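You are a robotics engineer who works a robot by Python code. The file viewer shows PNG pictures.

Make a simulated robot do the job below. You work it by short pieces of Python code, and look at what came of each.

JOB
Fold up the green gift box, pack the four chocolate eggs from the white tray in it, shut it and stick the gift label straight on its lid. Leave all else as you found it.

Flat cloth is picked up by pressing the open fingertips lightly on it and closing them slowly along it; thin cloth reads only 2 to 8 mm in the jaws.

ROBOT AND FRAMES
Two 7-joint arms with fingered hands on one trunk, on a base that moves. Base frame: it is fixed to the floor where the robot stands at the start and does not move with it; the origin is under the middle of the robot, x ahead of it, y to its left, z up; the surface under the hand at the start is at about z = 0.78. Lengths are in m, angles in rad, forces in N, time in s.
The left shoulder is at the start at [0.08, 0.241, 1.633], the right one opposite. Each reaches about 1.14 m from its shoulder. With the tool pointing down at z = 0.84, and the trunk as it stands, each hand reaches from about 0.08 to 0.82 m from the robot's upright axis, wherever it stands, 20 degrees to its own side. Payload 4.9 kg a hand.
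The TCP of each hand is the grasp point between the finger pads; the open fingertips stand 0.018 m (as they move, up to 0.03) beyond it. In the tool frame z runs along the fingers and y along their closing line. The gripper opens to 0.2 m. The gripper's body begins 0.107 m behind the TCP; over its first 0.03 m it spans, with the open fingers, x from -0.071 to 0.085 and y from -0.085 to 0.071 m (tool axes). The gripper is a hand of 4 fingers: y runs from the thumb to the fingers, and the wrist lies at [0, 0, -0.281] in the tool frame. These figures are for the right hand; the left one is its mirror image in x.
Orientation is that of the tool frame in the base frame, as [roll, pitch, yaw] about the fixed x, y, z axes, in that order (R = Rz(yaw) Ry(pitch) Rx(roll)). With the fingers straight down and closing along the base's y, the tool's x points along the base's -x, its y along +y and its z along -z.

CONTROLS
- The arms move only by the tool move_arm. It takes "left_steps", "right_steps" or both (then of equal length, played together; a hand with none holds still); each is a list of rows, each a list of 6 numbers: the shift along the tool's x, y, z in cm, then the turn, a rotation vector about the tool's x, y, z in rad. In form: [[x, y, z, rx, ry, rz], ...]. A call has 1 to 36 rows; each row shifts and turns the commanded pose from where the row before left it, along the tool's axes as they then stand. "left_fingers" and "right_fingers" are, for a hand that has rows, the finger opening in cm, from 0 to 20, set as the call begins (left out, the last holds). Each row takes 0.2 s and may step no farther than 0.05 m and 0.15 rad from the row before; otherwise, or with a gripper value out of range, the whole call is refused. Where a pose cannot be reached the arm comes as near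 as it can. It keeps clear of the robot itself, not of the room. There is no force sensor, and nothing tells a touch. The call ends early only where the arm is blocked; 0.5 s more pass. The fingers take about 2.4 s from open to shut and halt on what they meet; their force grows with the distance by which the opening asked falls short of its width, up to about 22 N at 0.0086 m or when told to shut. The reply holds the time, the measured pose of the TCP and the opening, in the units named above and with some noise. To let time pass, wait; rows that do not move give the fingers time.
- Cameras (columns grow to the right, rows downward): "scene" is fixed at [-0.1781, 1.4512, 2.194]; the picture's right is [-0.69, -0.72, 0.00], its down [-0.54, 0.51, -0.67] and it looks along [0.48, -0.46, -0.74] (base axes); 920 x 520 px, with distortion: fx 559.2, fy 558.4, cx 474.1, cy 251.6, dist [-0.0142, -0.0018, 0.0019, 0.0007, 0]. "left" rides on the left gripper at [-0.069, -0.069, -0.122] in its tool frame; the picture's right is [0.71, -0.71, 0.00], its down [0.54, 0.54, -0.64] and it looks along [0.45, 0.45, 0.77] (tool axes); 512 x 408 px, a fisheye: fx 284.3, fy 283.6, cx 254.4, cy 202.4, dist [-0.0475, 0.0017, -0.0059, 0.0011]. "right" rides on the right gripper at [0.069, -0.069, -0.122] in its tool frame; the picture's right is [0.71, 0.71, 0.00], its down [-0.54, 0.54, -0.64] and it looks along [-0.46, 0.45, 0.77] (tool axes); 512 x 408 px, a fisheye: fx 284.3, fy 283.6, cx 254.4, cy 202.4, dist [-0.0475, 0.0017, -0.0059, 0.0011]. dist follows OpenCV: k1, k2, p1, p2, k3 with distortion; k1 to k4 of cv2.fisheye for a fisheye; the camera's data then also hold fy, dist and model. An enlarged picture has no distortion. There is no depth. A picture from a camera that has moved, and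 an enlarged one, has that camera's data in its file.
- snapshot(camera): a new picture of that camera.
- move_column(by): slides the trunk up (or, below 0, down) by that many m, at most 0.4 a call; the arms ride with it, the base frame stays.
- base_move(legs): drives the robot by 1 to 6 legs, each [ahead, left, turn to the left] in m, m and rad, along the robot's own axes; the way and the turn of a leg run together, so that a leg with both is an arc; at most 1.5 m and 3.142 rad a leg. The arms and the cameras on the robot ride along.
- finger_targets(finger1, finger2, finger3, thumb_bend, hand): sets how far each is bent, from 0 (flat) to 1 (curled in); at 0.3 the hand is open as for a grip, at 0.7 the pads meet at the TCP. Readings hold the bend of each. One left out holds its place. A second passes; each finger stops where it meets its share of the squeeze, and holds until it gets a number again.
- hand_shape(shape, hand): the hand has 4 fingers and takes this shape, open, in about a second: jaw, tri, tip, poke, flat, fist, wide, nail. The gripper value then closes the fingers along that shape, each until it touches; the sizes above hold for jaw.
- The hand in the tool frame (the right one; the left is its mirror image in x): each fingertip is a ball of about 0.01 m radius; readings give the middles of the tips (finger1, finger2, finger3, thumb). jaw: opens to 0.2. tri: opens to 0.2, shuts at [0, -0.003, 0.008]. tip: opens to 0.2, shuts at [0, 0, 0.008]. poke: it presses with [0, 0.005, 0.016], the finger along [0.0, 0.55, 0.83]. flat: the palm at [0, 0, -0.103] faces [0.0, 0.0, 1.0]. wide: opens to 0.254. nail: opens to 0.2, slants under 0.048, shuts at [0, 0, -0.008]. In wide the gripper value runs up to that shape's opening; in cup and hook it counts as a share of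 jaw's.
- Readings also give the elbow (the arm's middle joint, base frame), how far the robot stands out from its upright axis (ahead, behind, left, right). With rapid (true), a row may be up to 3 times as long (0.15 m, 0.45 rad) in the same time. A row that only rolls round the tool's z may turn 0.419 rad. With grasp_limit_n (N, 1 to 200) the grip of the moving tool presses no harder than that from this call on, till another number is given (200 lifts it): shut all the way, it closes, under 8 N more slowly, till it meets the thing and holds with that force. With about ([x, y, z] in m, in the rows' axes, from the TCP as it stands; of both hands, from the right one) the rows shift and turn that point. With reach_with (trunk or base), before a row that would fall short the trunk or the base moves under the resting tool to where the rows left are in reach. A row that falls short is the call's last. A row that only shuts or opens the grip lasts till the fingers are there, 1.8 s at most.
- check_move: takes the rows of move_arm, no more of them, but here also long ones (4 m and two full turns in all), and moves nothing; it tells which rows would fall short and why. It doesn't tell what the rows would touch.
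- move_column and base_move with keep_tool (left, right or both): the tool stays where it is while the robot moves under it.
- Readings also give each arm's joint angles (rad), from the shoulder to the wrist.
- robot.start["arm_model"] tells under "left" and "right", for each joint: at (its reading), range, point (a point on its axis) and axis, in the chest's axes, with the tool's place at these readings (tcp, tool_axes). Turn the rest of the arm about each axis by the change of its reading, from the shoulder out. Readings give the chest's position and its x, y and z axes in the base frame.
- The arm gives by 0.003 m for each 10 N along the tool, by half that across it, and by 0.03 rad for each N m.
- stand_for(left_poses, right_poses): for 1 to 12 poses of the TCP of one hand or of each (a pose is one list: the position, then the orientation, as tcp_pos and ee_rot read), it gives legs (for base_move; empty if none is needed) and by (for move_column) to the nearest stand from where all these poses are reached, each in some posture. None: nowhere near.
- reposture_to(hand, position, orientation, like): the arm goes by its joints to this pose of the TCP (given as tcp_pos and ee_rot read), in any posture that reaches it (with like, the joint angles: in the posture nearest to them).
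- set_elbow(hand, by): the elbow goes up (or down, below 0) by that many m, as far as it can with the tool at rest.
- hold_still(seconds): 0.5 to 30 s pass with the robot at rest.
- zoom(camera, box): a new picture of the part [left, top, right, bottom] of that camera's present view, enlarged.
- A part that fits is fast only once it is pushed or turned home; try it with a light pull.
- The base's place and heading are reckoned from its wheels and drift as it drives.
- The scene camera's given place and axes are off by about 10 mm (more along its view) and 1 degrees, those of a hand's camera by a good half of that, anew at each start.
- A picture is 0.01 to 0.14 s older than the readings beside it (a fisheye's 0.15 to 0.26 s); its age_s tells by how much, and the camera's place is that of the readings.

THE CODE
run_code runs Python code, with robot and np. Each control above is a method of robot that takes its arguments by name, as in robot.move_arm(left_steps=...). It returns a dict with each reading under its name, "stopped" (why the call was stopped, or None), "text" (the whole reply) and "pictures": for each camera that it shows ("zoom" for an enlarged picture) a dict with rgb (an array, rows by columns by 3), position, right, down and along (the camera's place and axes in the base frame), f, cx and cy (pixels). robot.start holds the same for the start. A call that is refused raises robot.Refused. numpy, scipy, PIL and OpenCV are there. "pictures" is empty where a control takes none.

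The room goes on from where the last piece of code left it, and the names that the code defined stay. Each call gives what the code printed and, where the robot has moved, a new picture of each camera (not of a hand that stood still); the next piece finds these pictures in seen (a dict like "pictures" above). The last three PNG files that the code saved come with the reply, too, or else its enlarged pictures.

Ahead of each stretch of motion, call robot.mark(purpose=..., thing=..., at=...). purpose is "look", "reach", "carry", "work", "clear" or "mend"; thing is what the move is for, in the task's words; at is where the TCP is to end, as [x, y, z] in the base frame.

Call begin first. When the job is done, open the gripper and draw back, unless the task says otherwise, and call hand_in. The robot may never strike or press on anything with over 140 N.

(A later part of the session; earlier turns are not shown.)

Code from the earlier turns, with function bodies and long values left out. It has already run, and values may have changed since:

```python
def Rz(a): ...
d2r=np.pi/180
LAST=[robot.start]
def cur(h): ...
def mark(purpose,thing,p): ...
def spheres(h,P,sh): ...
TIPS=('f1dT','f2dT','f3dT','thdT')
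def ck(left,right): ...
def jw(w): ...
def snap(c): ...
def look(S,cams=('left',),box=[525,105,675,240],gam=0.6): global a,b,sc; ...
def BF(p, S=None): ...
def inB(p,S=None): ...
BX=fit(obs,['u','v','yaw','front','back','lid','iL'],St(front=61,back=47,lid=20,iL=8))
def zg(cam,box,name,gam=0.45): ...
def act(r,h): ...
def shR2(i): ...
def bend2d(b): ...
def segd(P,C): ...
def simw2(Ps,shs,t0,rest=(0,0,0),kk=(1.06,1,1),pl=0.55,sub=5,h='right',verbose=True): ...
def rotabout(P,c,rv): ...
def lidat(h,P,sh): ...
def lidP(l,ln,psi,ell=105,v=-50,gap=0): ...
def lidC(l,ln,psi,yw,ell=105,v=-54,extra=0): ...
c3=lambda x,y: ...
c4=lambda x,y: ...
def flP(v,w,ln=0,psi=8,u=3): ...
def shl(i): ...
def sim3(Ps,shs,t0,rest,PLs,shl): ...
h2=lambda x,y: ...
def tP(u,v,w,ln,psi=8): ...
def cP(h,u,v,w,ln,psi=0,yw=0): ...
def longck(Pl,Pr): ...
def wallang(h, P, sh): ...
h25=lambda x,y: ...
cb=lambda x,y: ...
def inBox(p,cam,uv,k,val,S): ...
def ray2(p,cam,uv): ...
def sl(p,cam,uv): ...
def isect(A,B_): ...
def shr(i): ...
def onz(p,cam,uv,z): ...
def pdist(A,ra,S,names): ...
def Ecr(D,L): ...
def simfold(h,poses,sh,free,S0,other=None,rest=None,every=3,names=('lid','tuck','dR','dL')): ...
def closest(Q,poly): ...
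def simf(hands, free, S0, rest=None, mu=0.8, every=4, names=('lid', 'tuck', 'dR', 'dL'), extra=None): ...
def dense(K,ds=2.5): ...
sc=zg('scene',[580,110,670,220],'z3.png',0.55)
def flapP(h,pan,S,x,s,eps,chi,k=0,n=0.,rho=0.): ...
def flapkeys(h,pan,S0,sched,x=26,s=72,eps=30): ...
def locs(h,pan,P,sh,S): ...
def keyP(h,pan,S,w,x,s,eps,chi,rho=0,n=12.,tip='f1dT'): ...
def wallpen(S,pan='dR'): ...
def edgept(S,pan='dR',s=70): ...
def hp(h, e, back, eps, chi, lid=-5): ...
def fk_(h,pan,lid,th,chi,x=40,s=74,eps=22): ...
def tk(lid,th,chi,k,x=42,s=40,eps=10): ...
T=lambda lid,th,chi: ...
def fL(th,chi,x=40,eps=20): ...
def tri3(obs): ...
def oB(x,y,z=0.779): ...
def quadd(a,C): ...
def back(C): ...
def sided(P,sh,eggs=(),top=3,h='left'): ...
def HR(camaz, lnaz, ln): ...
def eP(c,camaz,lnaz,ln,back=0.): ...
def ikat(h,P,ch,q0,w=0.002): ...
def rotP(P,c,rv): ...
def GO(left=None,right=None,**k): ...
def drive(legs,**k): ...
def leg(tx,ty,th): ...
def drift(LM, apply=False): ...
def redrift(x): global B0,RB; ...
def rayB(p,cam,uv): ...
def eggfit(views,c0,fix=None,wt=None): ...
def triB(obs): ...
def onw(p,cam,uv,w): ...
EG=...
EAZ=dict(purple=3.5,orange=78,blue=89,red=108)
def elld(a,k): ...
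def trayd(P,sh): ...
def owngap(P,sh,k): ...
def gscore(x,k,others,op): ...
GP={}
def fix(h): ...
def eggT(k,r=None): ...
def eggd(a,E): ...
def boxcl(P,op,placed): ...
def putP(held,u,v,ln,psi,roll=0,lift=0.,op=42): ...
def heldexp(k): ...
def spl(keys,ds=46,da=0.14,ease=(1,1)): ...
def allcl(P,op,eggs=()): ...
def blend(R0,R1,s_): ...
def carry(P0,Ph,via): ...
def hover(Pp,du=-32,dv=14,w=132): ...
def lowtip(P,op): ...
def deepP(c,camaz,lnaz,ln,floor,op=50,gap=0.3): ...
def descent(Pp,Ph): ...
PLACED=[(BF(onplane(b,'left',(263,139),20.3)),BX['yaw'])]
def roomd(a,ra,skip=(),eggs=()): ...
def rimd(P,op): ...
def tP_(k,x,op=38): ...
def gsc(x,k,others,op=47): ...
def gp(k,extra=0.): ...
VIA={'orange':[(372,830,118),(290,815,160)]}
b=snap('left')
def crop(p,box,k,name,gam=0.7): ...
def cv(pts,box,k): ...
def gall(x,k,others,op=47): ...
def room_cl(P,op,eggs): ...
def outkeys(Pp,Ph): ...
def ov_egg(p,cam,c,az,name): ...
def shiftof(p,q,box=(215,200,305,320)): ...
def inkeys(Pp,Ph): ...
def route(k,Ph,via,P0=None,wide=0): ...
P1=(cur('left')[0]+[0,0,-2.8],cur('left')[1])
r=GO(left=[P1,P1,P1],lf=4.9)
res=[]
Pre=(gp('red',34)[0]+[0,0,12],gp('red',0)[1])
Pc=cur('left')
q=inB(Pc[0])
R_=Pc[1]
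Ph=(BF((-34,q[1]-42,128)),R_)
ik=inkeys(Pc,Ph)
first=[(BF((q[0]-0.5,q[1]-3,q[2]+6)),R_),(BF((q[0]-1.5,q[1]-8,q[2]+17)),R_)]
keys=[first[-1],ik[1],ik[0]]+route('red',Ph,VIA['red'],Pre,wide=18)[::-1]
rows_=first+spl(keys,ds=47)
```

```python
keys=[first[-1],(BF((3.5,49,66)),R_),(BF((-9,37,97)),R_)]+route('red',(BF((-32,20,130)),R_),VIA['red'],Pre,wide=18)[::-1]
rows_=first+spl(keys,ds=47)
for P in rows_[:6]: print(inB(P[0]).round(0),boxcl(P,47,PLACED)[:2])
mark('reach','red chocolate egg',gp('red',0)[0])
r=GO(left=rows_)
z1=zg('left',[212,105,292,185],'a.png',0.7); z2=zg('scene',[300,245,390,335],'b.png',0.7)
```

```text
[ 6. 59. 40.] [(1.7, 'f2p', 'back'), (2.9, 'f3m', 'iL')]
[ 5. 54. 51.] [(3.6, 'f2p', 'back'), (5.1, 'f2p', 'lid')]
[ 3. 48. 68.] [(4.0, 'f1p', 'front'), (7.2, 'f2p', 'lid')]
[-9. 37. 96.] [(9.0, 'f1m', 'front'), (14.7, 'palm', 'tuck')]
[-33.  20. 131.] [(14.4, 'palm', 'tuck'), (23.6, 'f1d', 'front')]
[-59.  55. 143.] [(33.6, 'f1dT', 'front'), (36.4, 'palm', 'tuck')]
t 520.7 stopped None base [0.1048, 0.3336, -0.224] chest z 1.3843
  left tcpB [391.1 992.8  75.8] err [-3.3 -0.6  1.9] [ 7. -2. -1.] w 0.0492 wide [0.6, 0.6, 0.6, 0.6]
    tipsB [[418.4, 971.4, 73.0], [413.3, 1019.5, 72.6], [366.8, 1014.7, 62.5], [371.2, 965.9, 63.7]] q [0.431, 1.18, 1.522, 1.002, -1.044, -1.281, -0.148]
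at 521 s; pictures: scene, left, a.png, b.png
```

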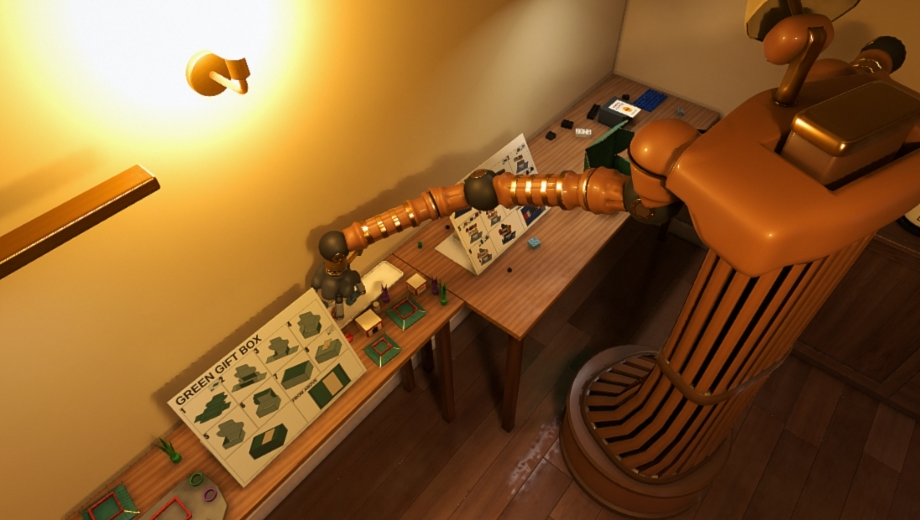

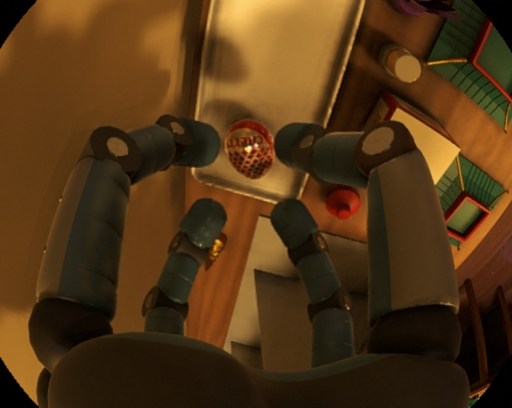

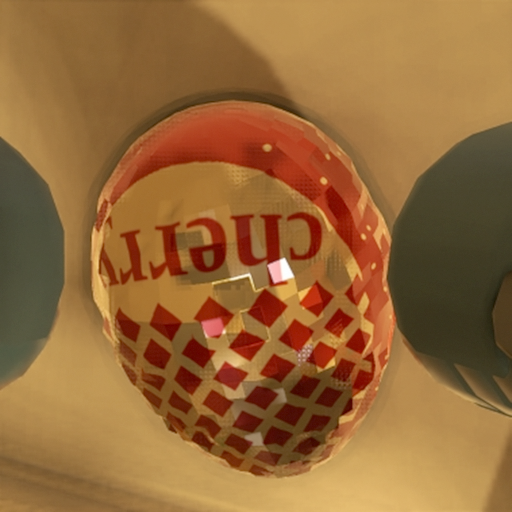

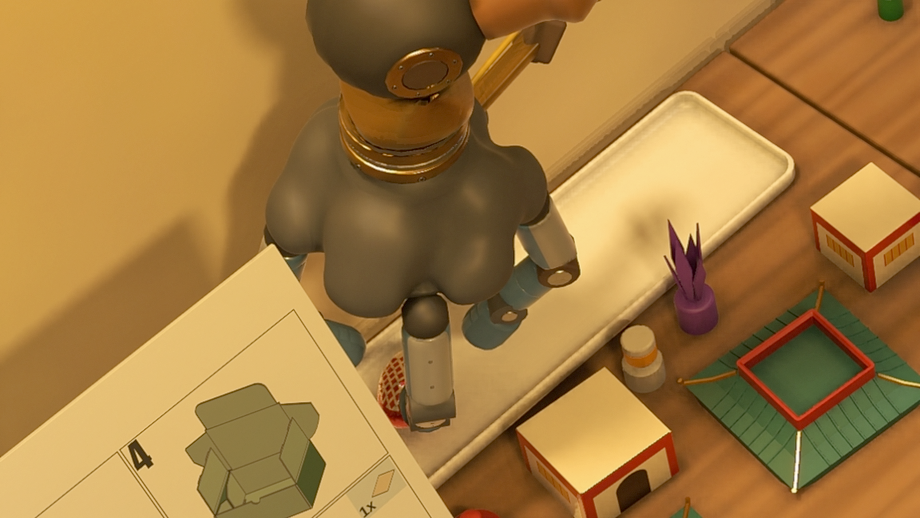

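```python
rdC=[(232,101),(180,110),(135,140),(103,190),(92,250),(100,315),(125,378),(170,432),(225,466),(275,477),(320,460),(360,420),(388,360),(396,305),(383,210),(345,150),(295,113)]
xr=eggfit([(z1,'left',rdC)],EG['red'],fix=(21.7,23.7,17.3))
bC=snap('left')
for uv in [(192,178),(230,192),(270,203),(296,199),(197,120),(320,130)]: print(uv,onw(bC,'left',uv,9))
EG['red']=np.r_[xr[:2],21.7]; EAZ['red']=xr[5]%180
for x in [(-84,183,11.5),(-80,186,13),(-77,188,14),(-74,190,15)]:
    P,bk=tP_('red',np.array(x)); a_,ra,na=spheres('left',P,jw(48)); print(x,gall(np.array(x),'red',(),48),[a_[na.index(n)].round(0).tolist() for n in TIPS])
```

```text
[403.2 994.3  21.7  23.6  17.4 107.7] rms 0.38
(192, 178) [ 454.3 1041.1    9. ]
(230, 192) [ 419. 1048.    9.]
(270, 203) [ 383.1 1051.     9. ]
(296, 199) [ 362.2 1040.8    9. ]
(197, 120) [449.  984.2   9. ]
(320, 130) [357.1 974.5   9. ]
(-84, 183, 11.5) ({'WALL': (6.1, 'f1p', 0)}, np.float64(-1.0), 4.3, 2.5) [[429.0, 973.0, 26.0], [424.0, 1021.0, 25.0], [377.0, 1016.0, 16.0], [382.0, 968.0, 16.0]]
(-80, 186, 13) ({'WALL': (5.2, 'f1p', 0)}, np.float64(-0.4), 3.2, 2.9) [[430.0, 975.0, 27.0], [422.0, 1022.0, 26.0], [376.0, 1014.0, 16.0], [384.0, 967.0, 16.0]]
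(-77, 188, 14) ({'WALL': (4.6, 'f1p', 0)}, np.float64(0.1), 2.4, 3.3) [[431.0, 976.0, 28.0], [421.0, 1023.0, 27.0], [375.0, 1012.0, 15.0], [386.0, 966.0, 16.0]]
(-74, 190, 15) ({'WALL': (4.1, 'f1p', 0)}, np.float64(0.6), 1.7, 3.6) [[432.0, 978.0, 29.0], [419.0, 1024.0, 28.0], [374.0, 1011.0, 15.0], [387.0, 965.0, 17.0]]
at 521 s; pictures: none, as the robot has not moved
```

```python
GP['red']=np.array([-80,186,13.]); err=np.array([-2.0,-0.3,1.7])
Rg=gp('red',0)[1]; rows_=[(gp('red',30)[0]-err,blend(cur('left')[1],Rg,0.7)),(gp('red',16)[0]-err,Rg),(gp('red',7)[0]-err,Rg),(gp('red',2)[0]-err,Rg)]
r=GO(left=rows_); print(gp('red',2)[0])
z1=zg('left',[150,90,350,290],'a.png',0.8)
```

```text
t 521.9 stopped None base [0.1048, 0.3337, -0.224] chest z 1.3822
  left tcpB [401.8 993.8  31.3] err [-1.3 -0.6  1.9] [ 4. -3. -5.] w 0.0492 wide [0.6, 0.6, 0.6, 0.6]
    tipsB [[430.4, 974.1, 29.3], [422.2, 1021.9, 28.6], [376.4, 1014.0, 17.2], [384.0, 965.6, 18.8]] q [0.473, 1.147, 1.553, 0.897, -1.033, -1.175, -0.059]
[401.04715904 994.09832912  31.06710941]
at 522 s; pictures: scene, left, a.png
```

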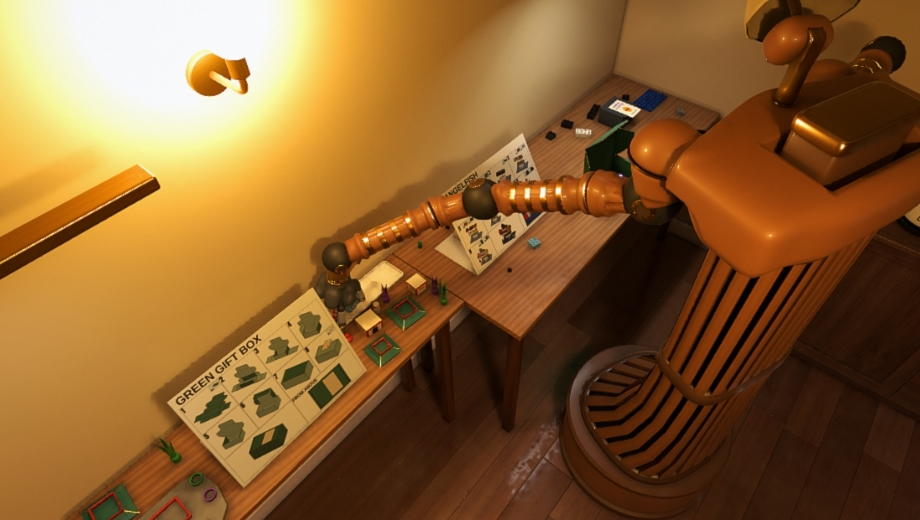

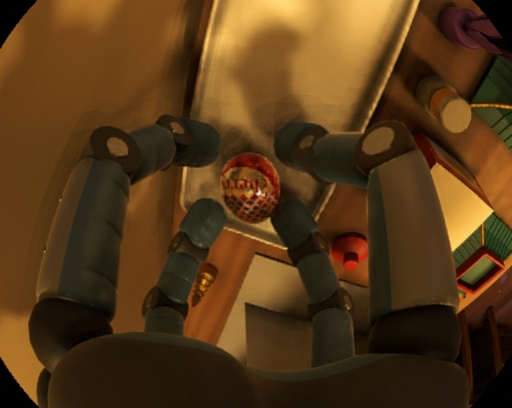

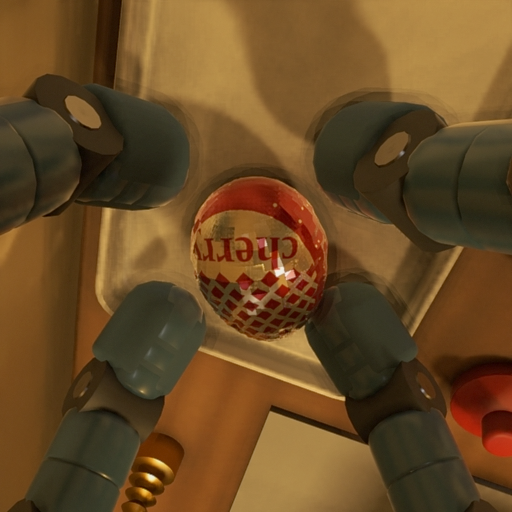

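```python
rdD=[(258,176),(225,184),(202,208),(192,245),(198,285),(218,318),(245,336),(275,340),(300,325),(320,295),(328,255),(318,215),(293,187)]
xr=eggfit([(z1,'left',rdD)],EG['red'],fix=(21.7,23.7,17.3))
assert np.linalg.norm(xr[:2]-EG['red'][:2])<6
EG['red'][:2]=xr[:2]; EAZ['red']=xr[5]%180
err=act(LAST[0],'left')[0]-cur('left')[0]; Pg=gp('red',0)
T1=(Pg[0]-err+[0,0,0.5],Pg[1]); T2=(Pg[0]-err+[0,0,-0.7],Pg[1])
r=GO(left=[T1],quiet=True)
r=GO(left=[T2,T2,T2],lf=3.0,grasp_limit_n=8); print(np.array(r['left_fingertips'])*1000)
zG=zg('left',[150,90,350,290],'a.png',0.8)
```

```text
[403.4 994.8  21.7  23.6  17.2 -76.2] rms 0.37
t 523.6 stopped None base [0.1048, 0.3336, -0.224] chest z 1.3822
  left tcpB [401.6 994.   27.7] err [-1.3 -1.2  1.2] [ 4. -3. -5.] w 0.0365 wide [0.63, 0.63, 0.63, 0.63]
    tipsB [[425.2, 977.9, 25.6], [418.1, 1016.0, 24.3], [380.7, 1008.9, 14.8], [388.5, 972.9, 16.7]] q [0.476, 1.145, 1.55, 0.887, -1.033, -1.171, -0.054]
[[-27.8  -0.2   7. ]
 [  0.2  26.6   7.6]
 [ 27.5  -1.6   8.2]
 [  0.1 -26.2   7.2]]
at 524 s; pictures: scene, left, a.png
```

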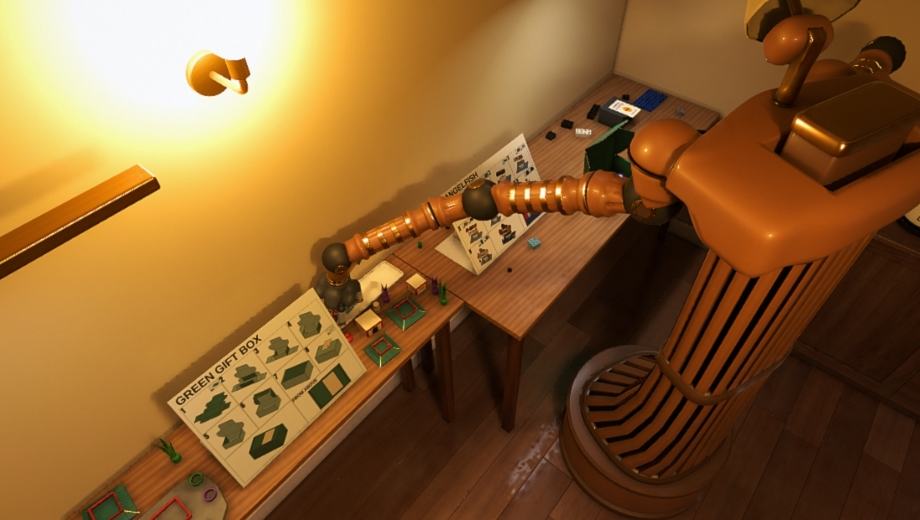

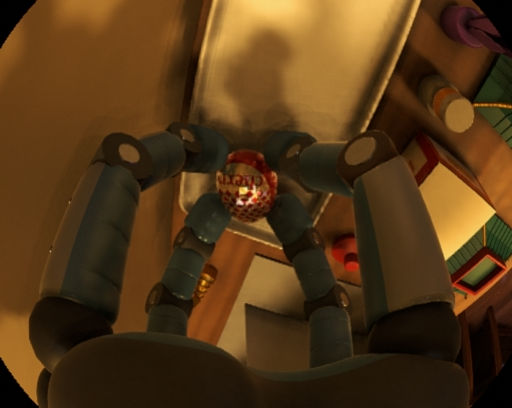

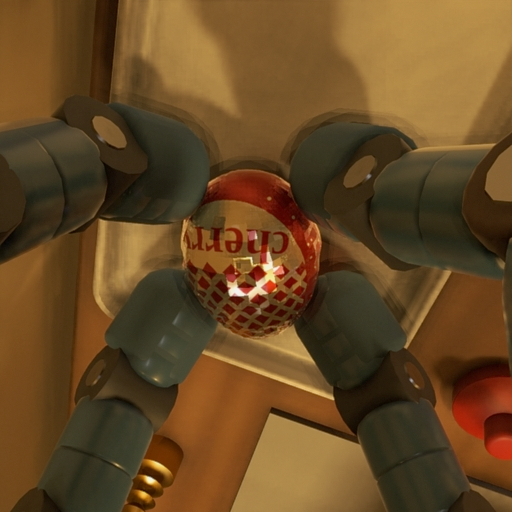

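```python
HELD=eggT('red'); print(HELD)
Pg=cur('left'); zax=Pg[1][:,2]
Pp,drop,tilt,az=putP(HELD,7,26.5,2,7); q=inB(Pp[0]); print(q,drop,tilt,az,boxcl(Pp,44,PLACED))
mark('carry','red chocolate egg',Pp[0])
r=GO(left=[(Pg[0]-zax*s_,Pg[1]) for s_ in (8,21,38)]); print(np.array(r['left_fingertips'])*1000)
zH=zg('left',[150,90,350,290],'a.png',0.8); print(shiftof(zG,zH))
Ph=(BF((-34,q[1]+4,128)),Pp[1])
keys=route('red',Ph,VIA['red'],cur('left'),wide=8); rows_=spl(keys,ds=47); print(len(rows_),ck(rows_,None))
for P in rows_: print(P[0].round(0),allcl(P,38))
for P in inkeys(Pp,Ph): print(inB(P[0]).round(0),boxcl(P,37,PLACED))
```

```text
(array([ 5.34294831e-16, -3.50000000e-01,  6.25769211e+00]), array([ 0.75394709,  0.65630177, -0.02884065]))
[ 6.48243377 26.47105369 27.71075621] 1.0 8.496223481222993 -3.0694686726019342 [(4.0, 'f1p', 'front'), (7.3, 'f3p', 'back'), (42.0, 'egg'), (1.5, 'egg'), (1.1, 'egg')]
t 524.8 stopped None base [0.1048, 0.3336, -0.224] chest z 1.3822
  left tcpB [394.5 993.4  67.4] err [ 0.  -0.9  3.9] [ 3. -5. -5.] w 0.0364 wide [0.63, 0.63, 0.63, 0.63]
    tipsB [[418.2, 978.2, 64.4], [412.5, 1015.0, 63.4], [374.6, 1009.8, 54.6], [381.3, 972.3, 56.4]] q [0.422, 1.171, 1.541, 1.018, -1.018, -1.248, -0.106]
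[[-27.2   0.5   8. ]
 [ -1.1  27.1   8.6]
 [ 27.5   0.3   8.3]
 [  0.1 -26.2   7.2]]
((0.9268745788555748, 3.8218938944940604), 0.9028980534164994)
28 every row is in reach
[393. 993.  82.] (14.1, 'f1p', 'WALL')
[387. 987. 113.] (19.8, 'f1p', 'WALL')
[363. 965. 144.] (41.9, 'f1p', 'WALL')
[332. 937. 162.] (63.1, 'thdT', 'cap0')
[299. 907. 174.] (70.0, 'thdT', 'cap0')
[266. 876. 181.] (83.4, 'f1dT', 'cap0')
[233. 845. 185.] (58.6, 'thd', 'cap2')
[199. 814. 188.] (43.0, 'thdT', 'cap2')
[169. 780. 190.] (44.1, 'thdT', 'cap2')
[141. 743. 186.] (45.1, 'f3dT', 'cap2')
[117. 706. 177.] (48.8, 'f2dT', 'cap2')
[ 96. 667. 165.] (72.8, 'f2d', 'cap2')
[ 80. 625. 154.] (90.6, 'f2d', 'acard')
[ 70. 582. 142.] (86.0, 'f2d', 'acard')
[ 62. 538. 131.] (82.0, 'f2m', 'acard')
[ 53. 494. 124.] (81.2, 'f2m', 'acard')
[ 42. 450. 124.] (80.9, 'thdT', 'BRICK')
[ 29. 406. 124.] (77.7, 'thdT', 'BRICK')
[ 14. 362. 125.] (80.2, 'f3dT', 'BRICK')
[ -1. 319. 126.] (90.8, 'f3dT', 'BRICK')
[-19. 277. 127.] (84.6, 'f1p', 'dL')
[-44. 238. 131.] (68.0, 'f2p', 'dL')
[-70. 201. 137.] (32.0, 'f2p', 'dL')
[-92. 162. 143.] (34.8, 'f2p', 'dL')
[-101.  117.  145.] (48.2, 'f1dT', 'sL')
[-94.  72. 139.] (37.3, 'f3p', 'dL')
[-84.  43. 132.] (25.8, 'palm', 'tuck')
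[-77.  26. 128.] (15.8, 'palm', 'tuck')
[-14.  29.  96.] [(8.8, 'palm', 'tuck'), (17.4, 'thd', 'front'), (77.1, 'egg'), (48.7, 'egg'), (45.8, 'egg')]
[ 2. 28. 64.] [(13.9, 'thm', 'front'), (16.9, 'f3p', 'lid'), (57.7, 'egg'), (21.5, 'egg'), (19.0, 'egg')]
[ 6. 27. 40.] [(6.3, 'thp', 'front'), (10.1, 'thp', 'iL'), (47.1, 'egg'), (5.8, 'egg'), (4.8, 'egg')]
[ 6. 26. 28.] [(6.1, 'f1p', 'front'), (9.2, 'f3p', 'back'), (42.8, 'egg'), (1.7, 'egg'), (1.3, 'egg')]
at 525 s; pictures: scene, left, a.png
```

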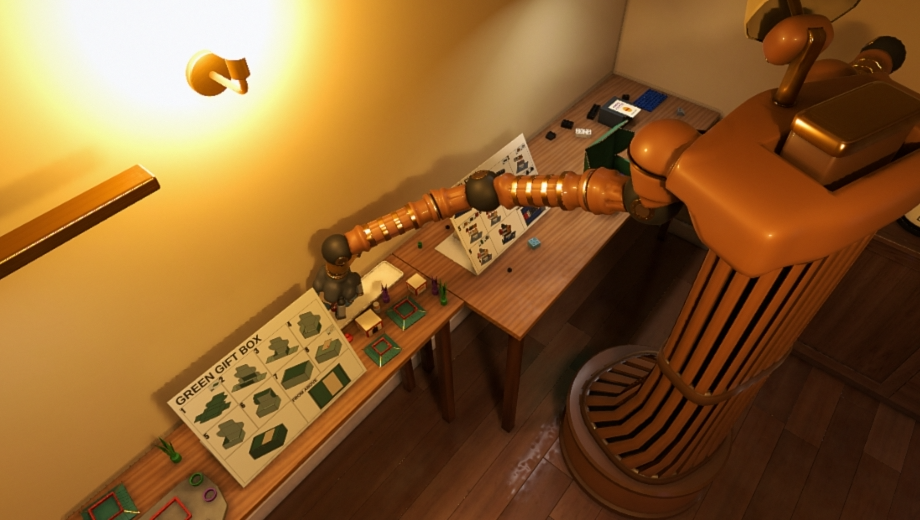

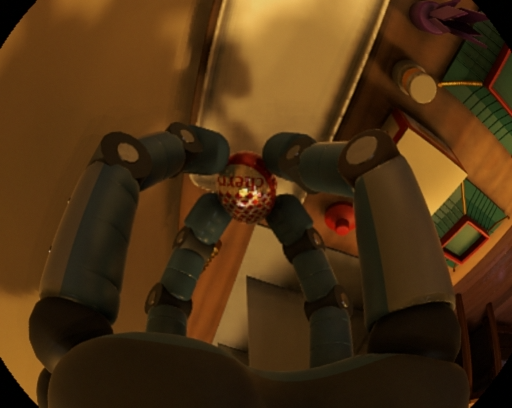

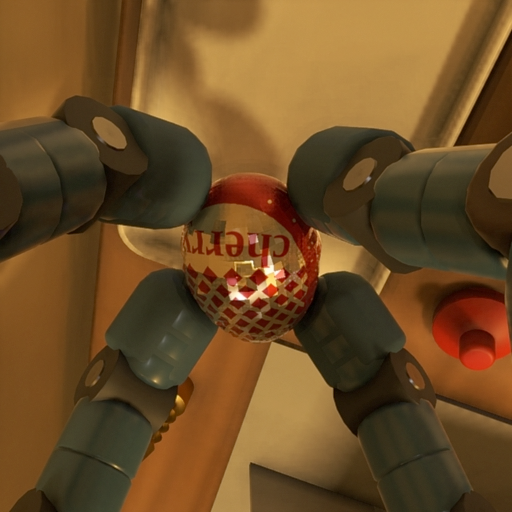

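```python
r=GO(left=rows_); look(BX,('left',),box=[545,85,675,225])
```

```text
t 531.5 stopped None base [0.1048, 0.3336, -0.224] chest z 1.3821
  left tcpB [-78.4  28.4 123.5] err [-1.7  1.9 -4.5] [-0.  3.  1.] w 0.0361 wide [0.63, 0.63, 0.63, 0.63]
    tipsB [[-98.6, 10.8, 114.0], [-61.8, 5.9, 117.9], [-55.6, 44.6, 116.9], [-93.4, 48.7, 113.5]] q [-1.545, 1.293, 1.719, 1.588, -1.278, -1.306, -0.539]
at 532 s; pictures: scene, left, sc.png, o1.png, o3.png
```

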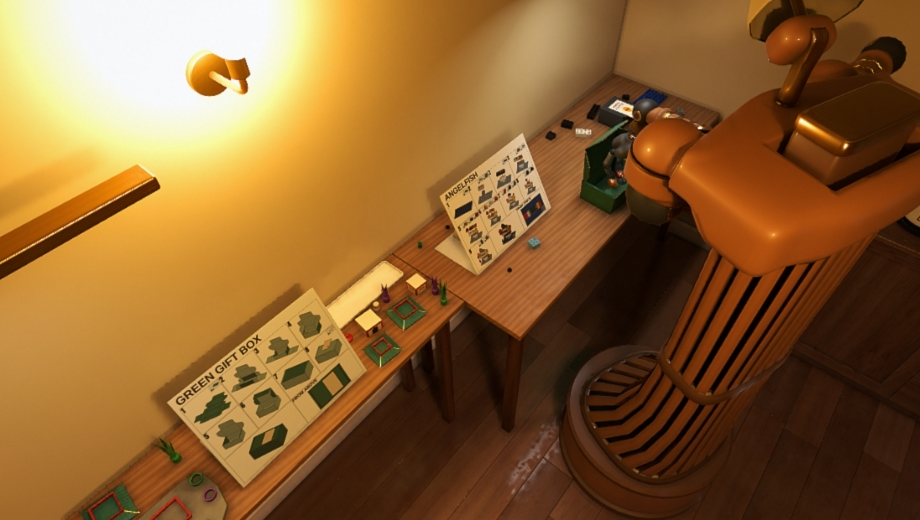

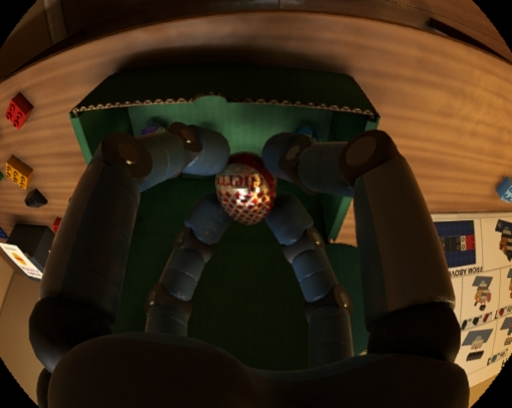

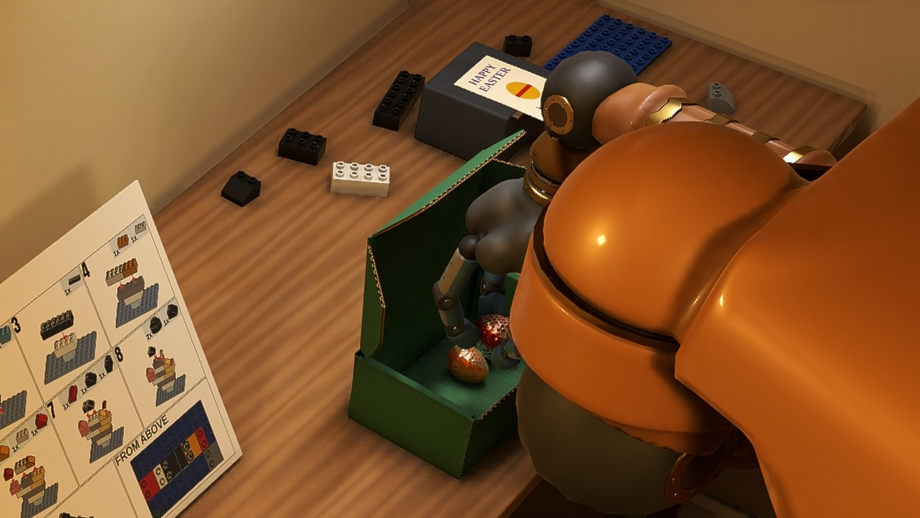

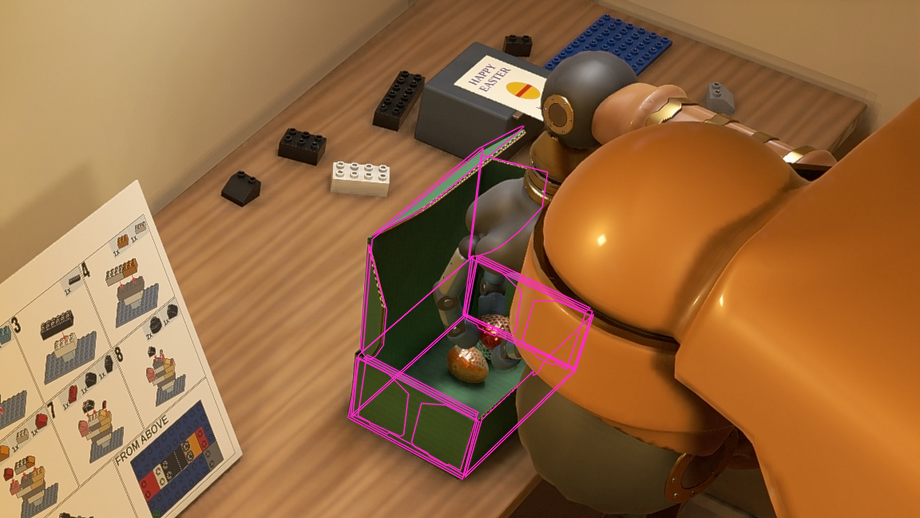

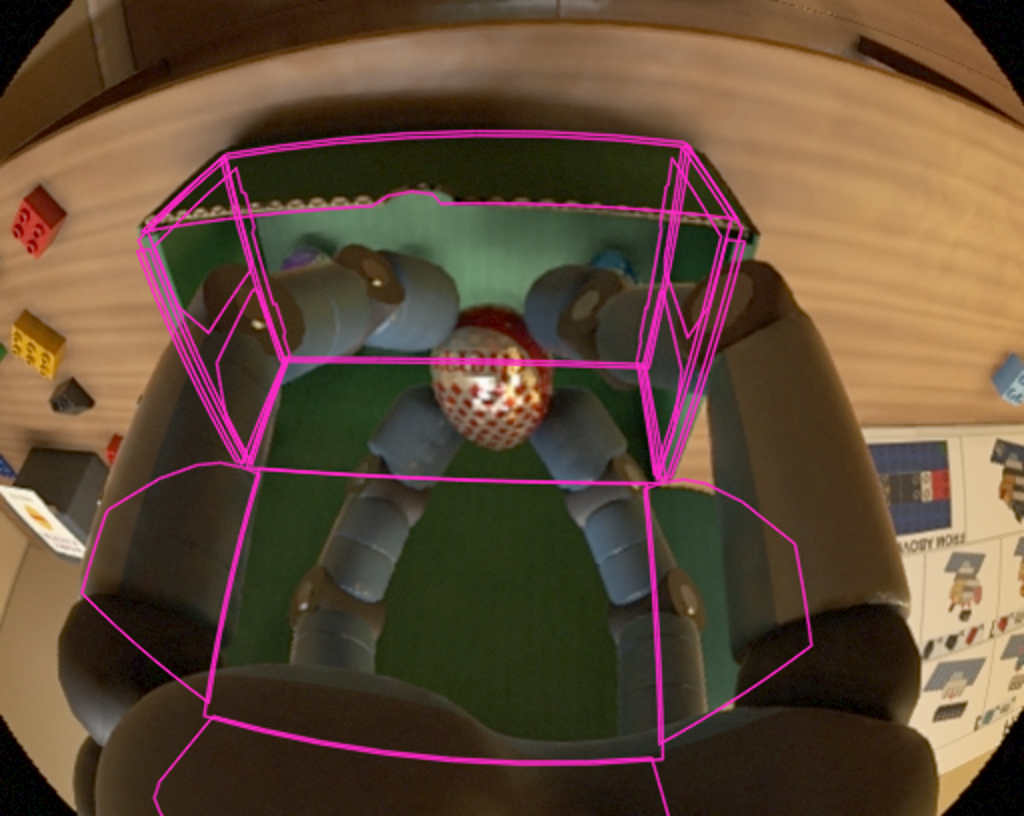

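```python
print('blue near end',inB(onw(b,'left',(305,127),24)),'purple near end',inB(onw(b,'left',(153,126),24)),'orange',inB(onw(sc,'scene',(467,365),20.3)))
err=np.array([-1.2,1.4,-4.0]); ik=inkeys(Pp,Ph)
rows_=spl([cur('left')]+[(p-err+[0,0,1.0],R) for p,R in ik],ds=28)
r=GO(left=rows_); p,R=act(r,'left'); Er=p+R@HELD[0]; print(inB(Er)); look(BX,('left',),box=[545,85,675,225])
```

```text
blue near end [-19.5024458   74.11781151  24.        ] purple near end [-20.9573702  -62.51894487  24.        ] orange [ 11.23925417 -18.58379518  20.3       ]
t 533.7 stopped None base [0.1048, 0.3337, -0.224] chest z 1.3826
  left tcpB [-35.   16.3  30.8] err [ 0.8  0.2 -1.9] [ 6. -5.  1.] w 0.0353 wide [0.63, 0.63, 0.63, 0.63]
    tipsB [[-55.4, -2.2, 20.9], [-18.4, -6.1, 25.2], [-12.4, 32.4, 26.1], [-50.0, 36.1, 21.3]] q [-1.41, 1.185, 1.759, 1.356, -1.227, -1.187, -0.48]
[ 9.19874508 25.60108904 24.55646105]
at 534 s; pictures: scene, left, sc.png, o1.png, o3.png
```

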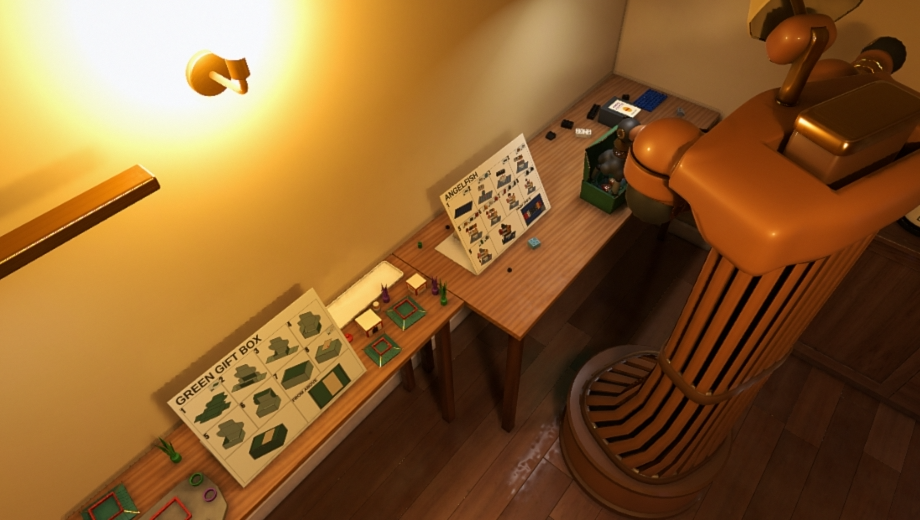

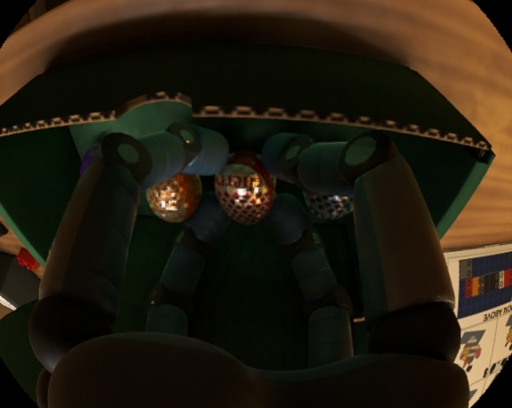

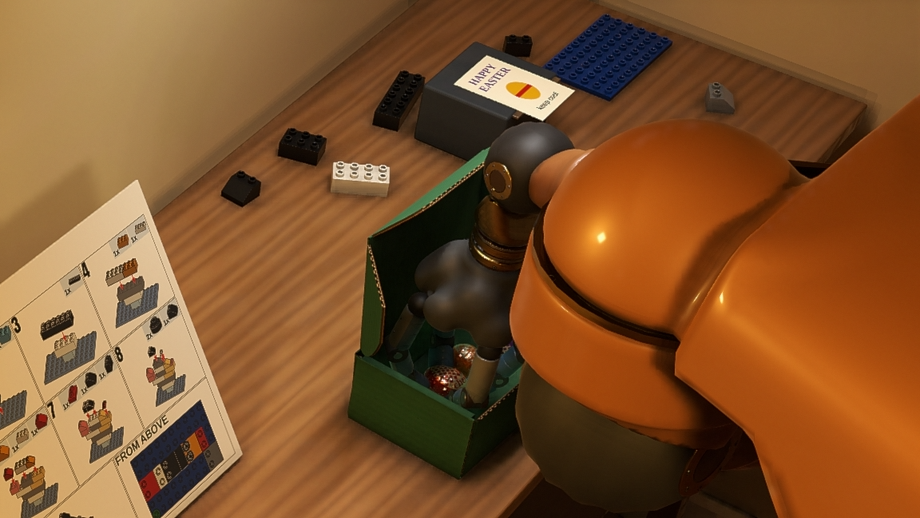

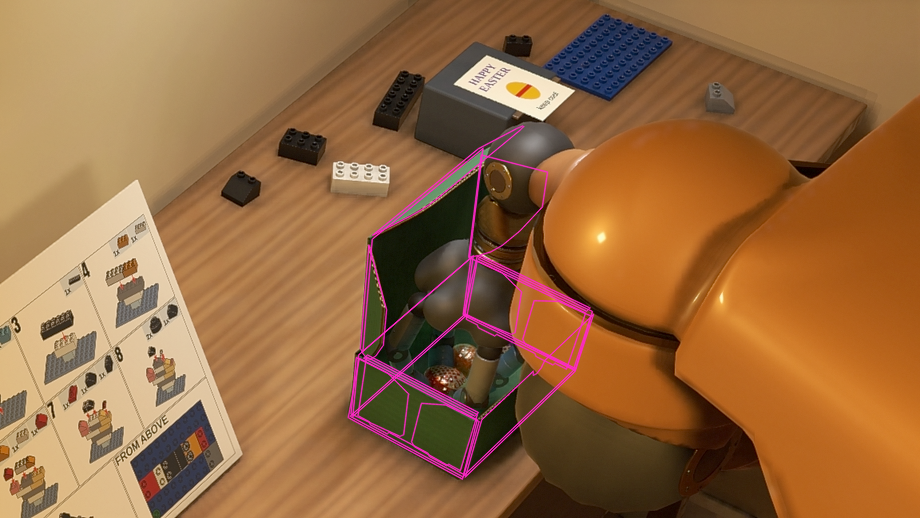

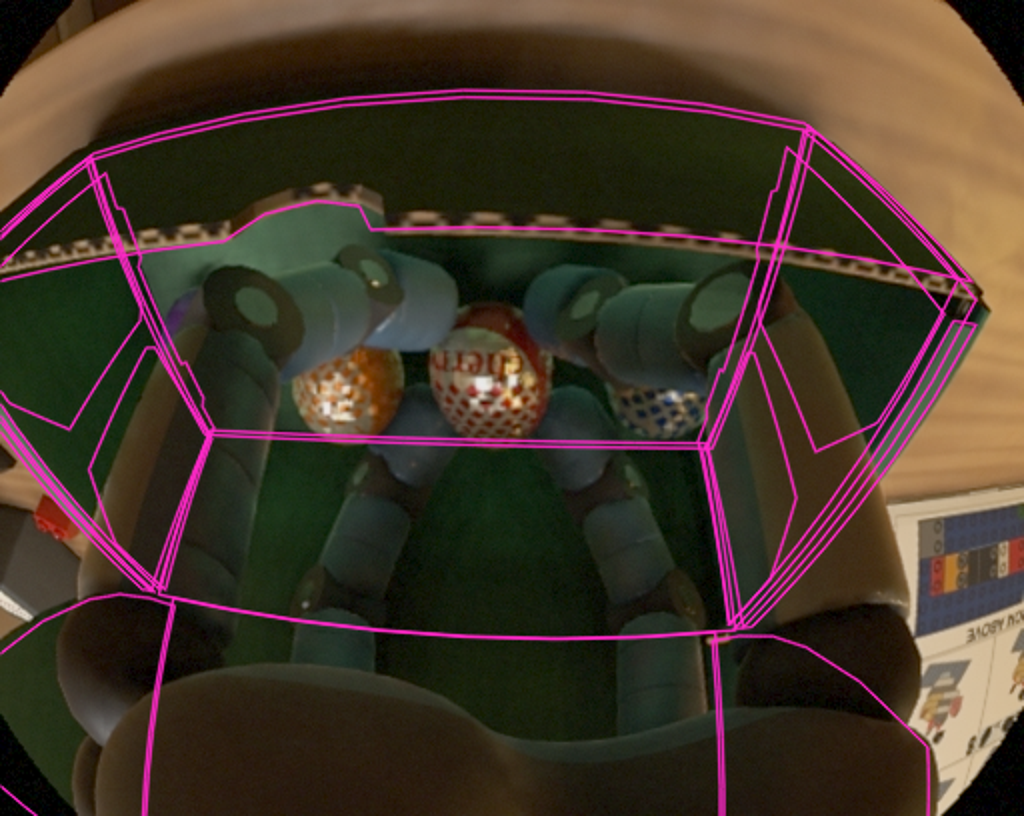

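```python
U=Rz(BX['yaw']*d2r)@np.array([1,0,0.]); V=np.array([-U[1],U[0],0])
P1=(cur('left')[0]-2*U+2*V+[0,0,-3.0],cur('left')[1])
r=GO(left=[P1],quiet=True); p,R=act(r,'left'); Er=p+R@HELD[0]; print(inB(Er))
mark('clear','red chocolate egg',P1[0]+[0,0,100])
r=GO(left=[P1,P1],lf=4.4); print(np.array(r['left_fingertips'])*1000); PLACED.append((np.r_[Er[:2],20.3],-3.))
look(BX,('left',),box=[545,85,675,225])
```

```text
[ 6.15471535 27.22874294 22.05594945]
t 535.4 stopped None base [0.1048, 0.3337, -0.224] chest z 1.3826
  left tcpB [-38.3  17.4  28. ] err [-0.8 -0.9 -1.7] [ 5. -4.  1.] w 0.0433 wide [0.61, 0.61, 0.61, 0.61]
    tipsB [[-62.1, -3.4, 18.4], [-18.6, -7.8, 22.3], [-12.6, 36.4, 22.0], [-55.7, 40.9, 18.2]] q [-1.417, 1.18, 1.763, 1.36, -1.223, -1.185, -0.48]
[[-32.1   0.9   7.6]
 [ -0.4  31.2   9.2]
 [ 31.5   0.    8.2]
 [  0.1 -30.1   6.6]]
at 535 s; pictures: scene, left, sc.png, o1.png, o3.png
```

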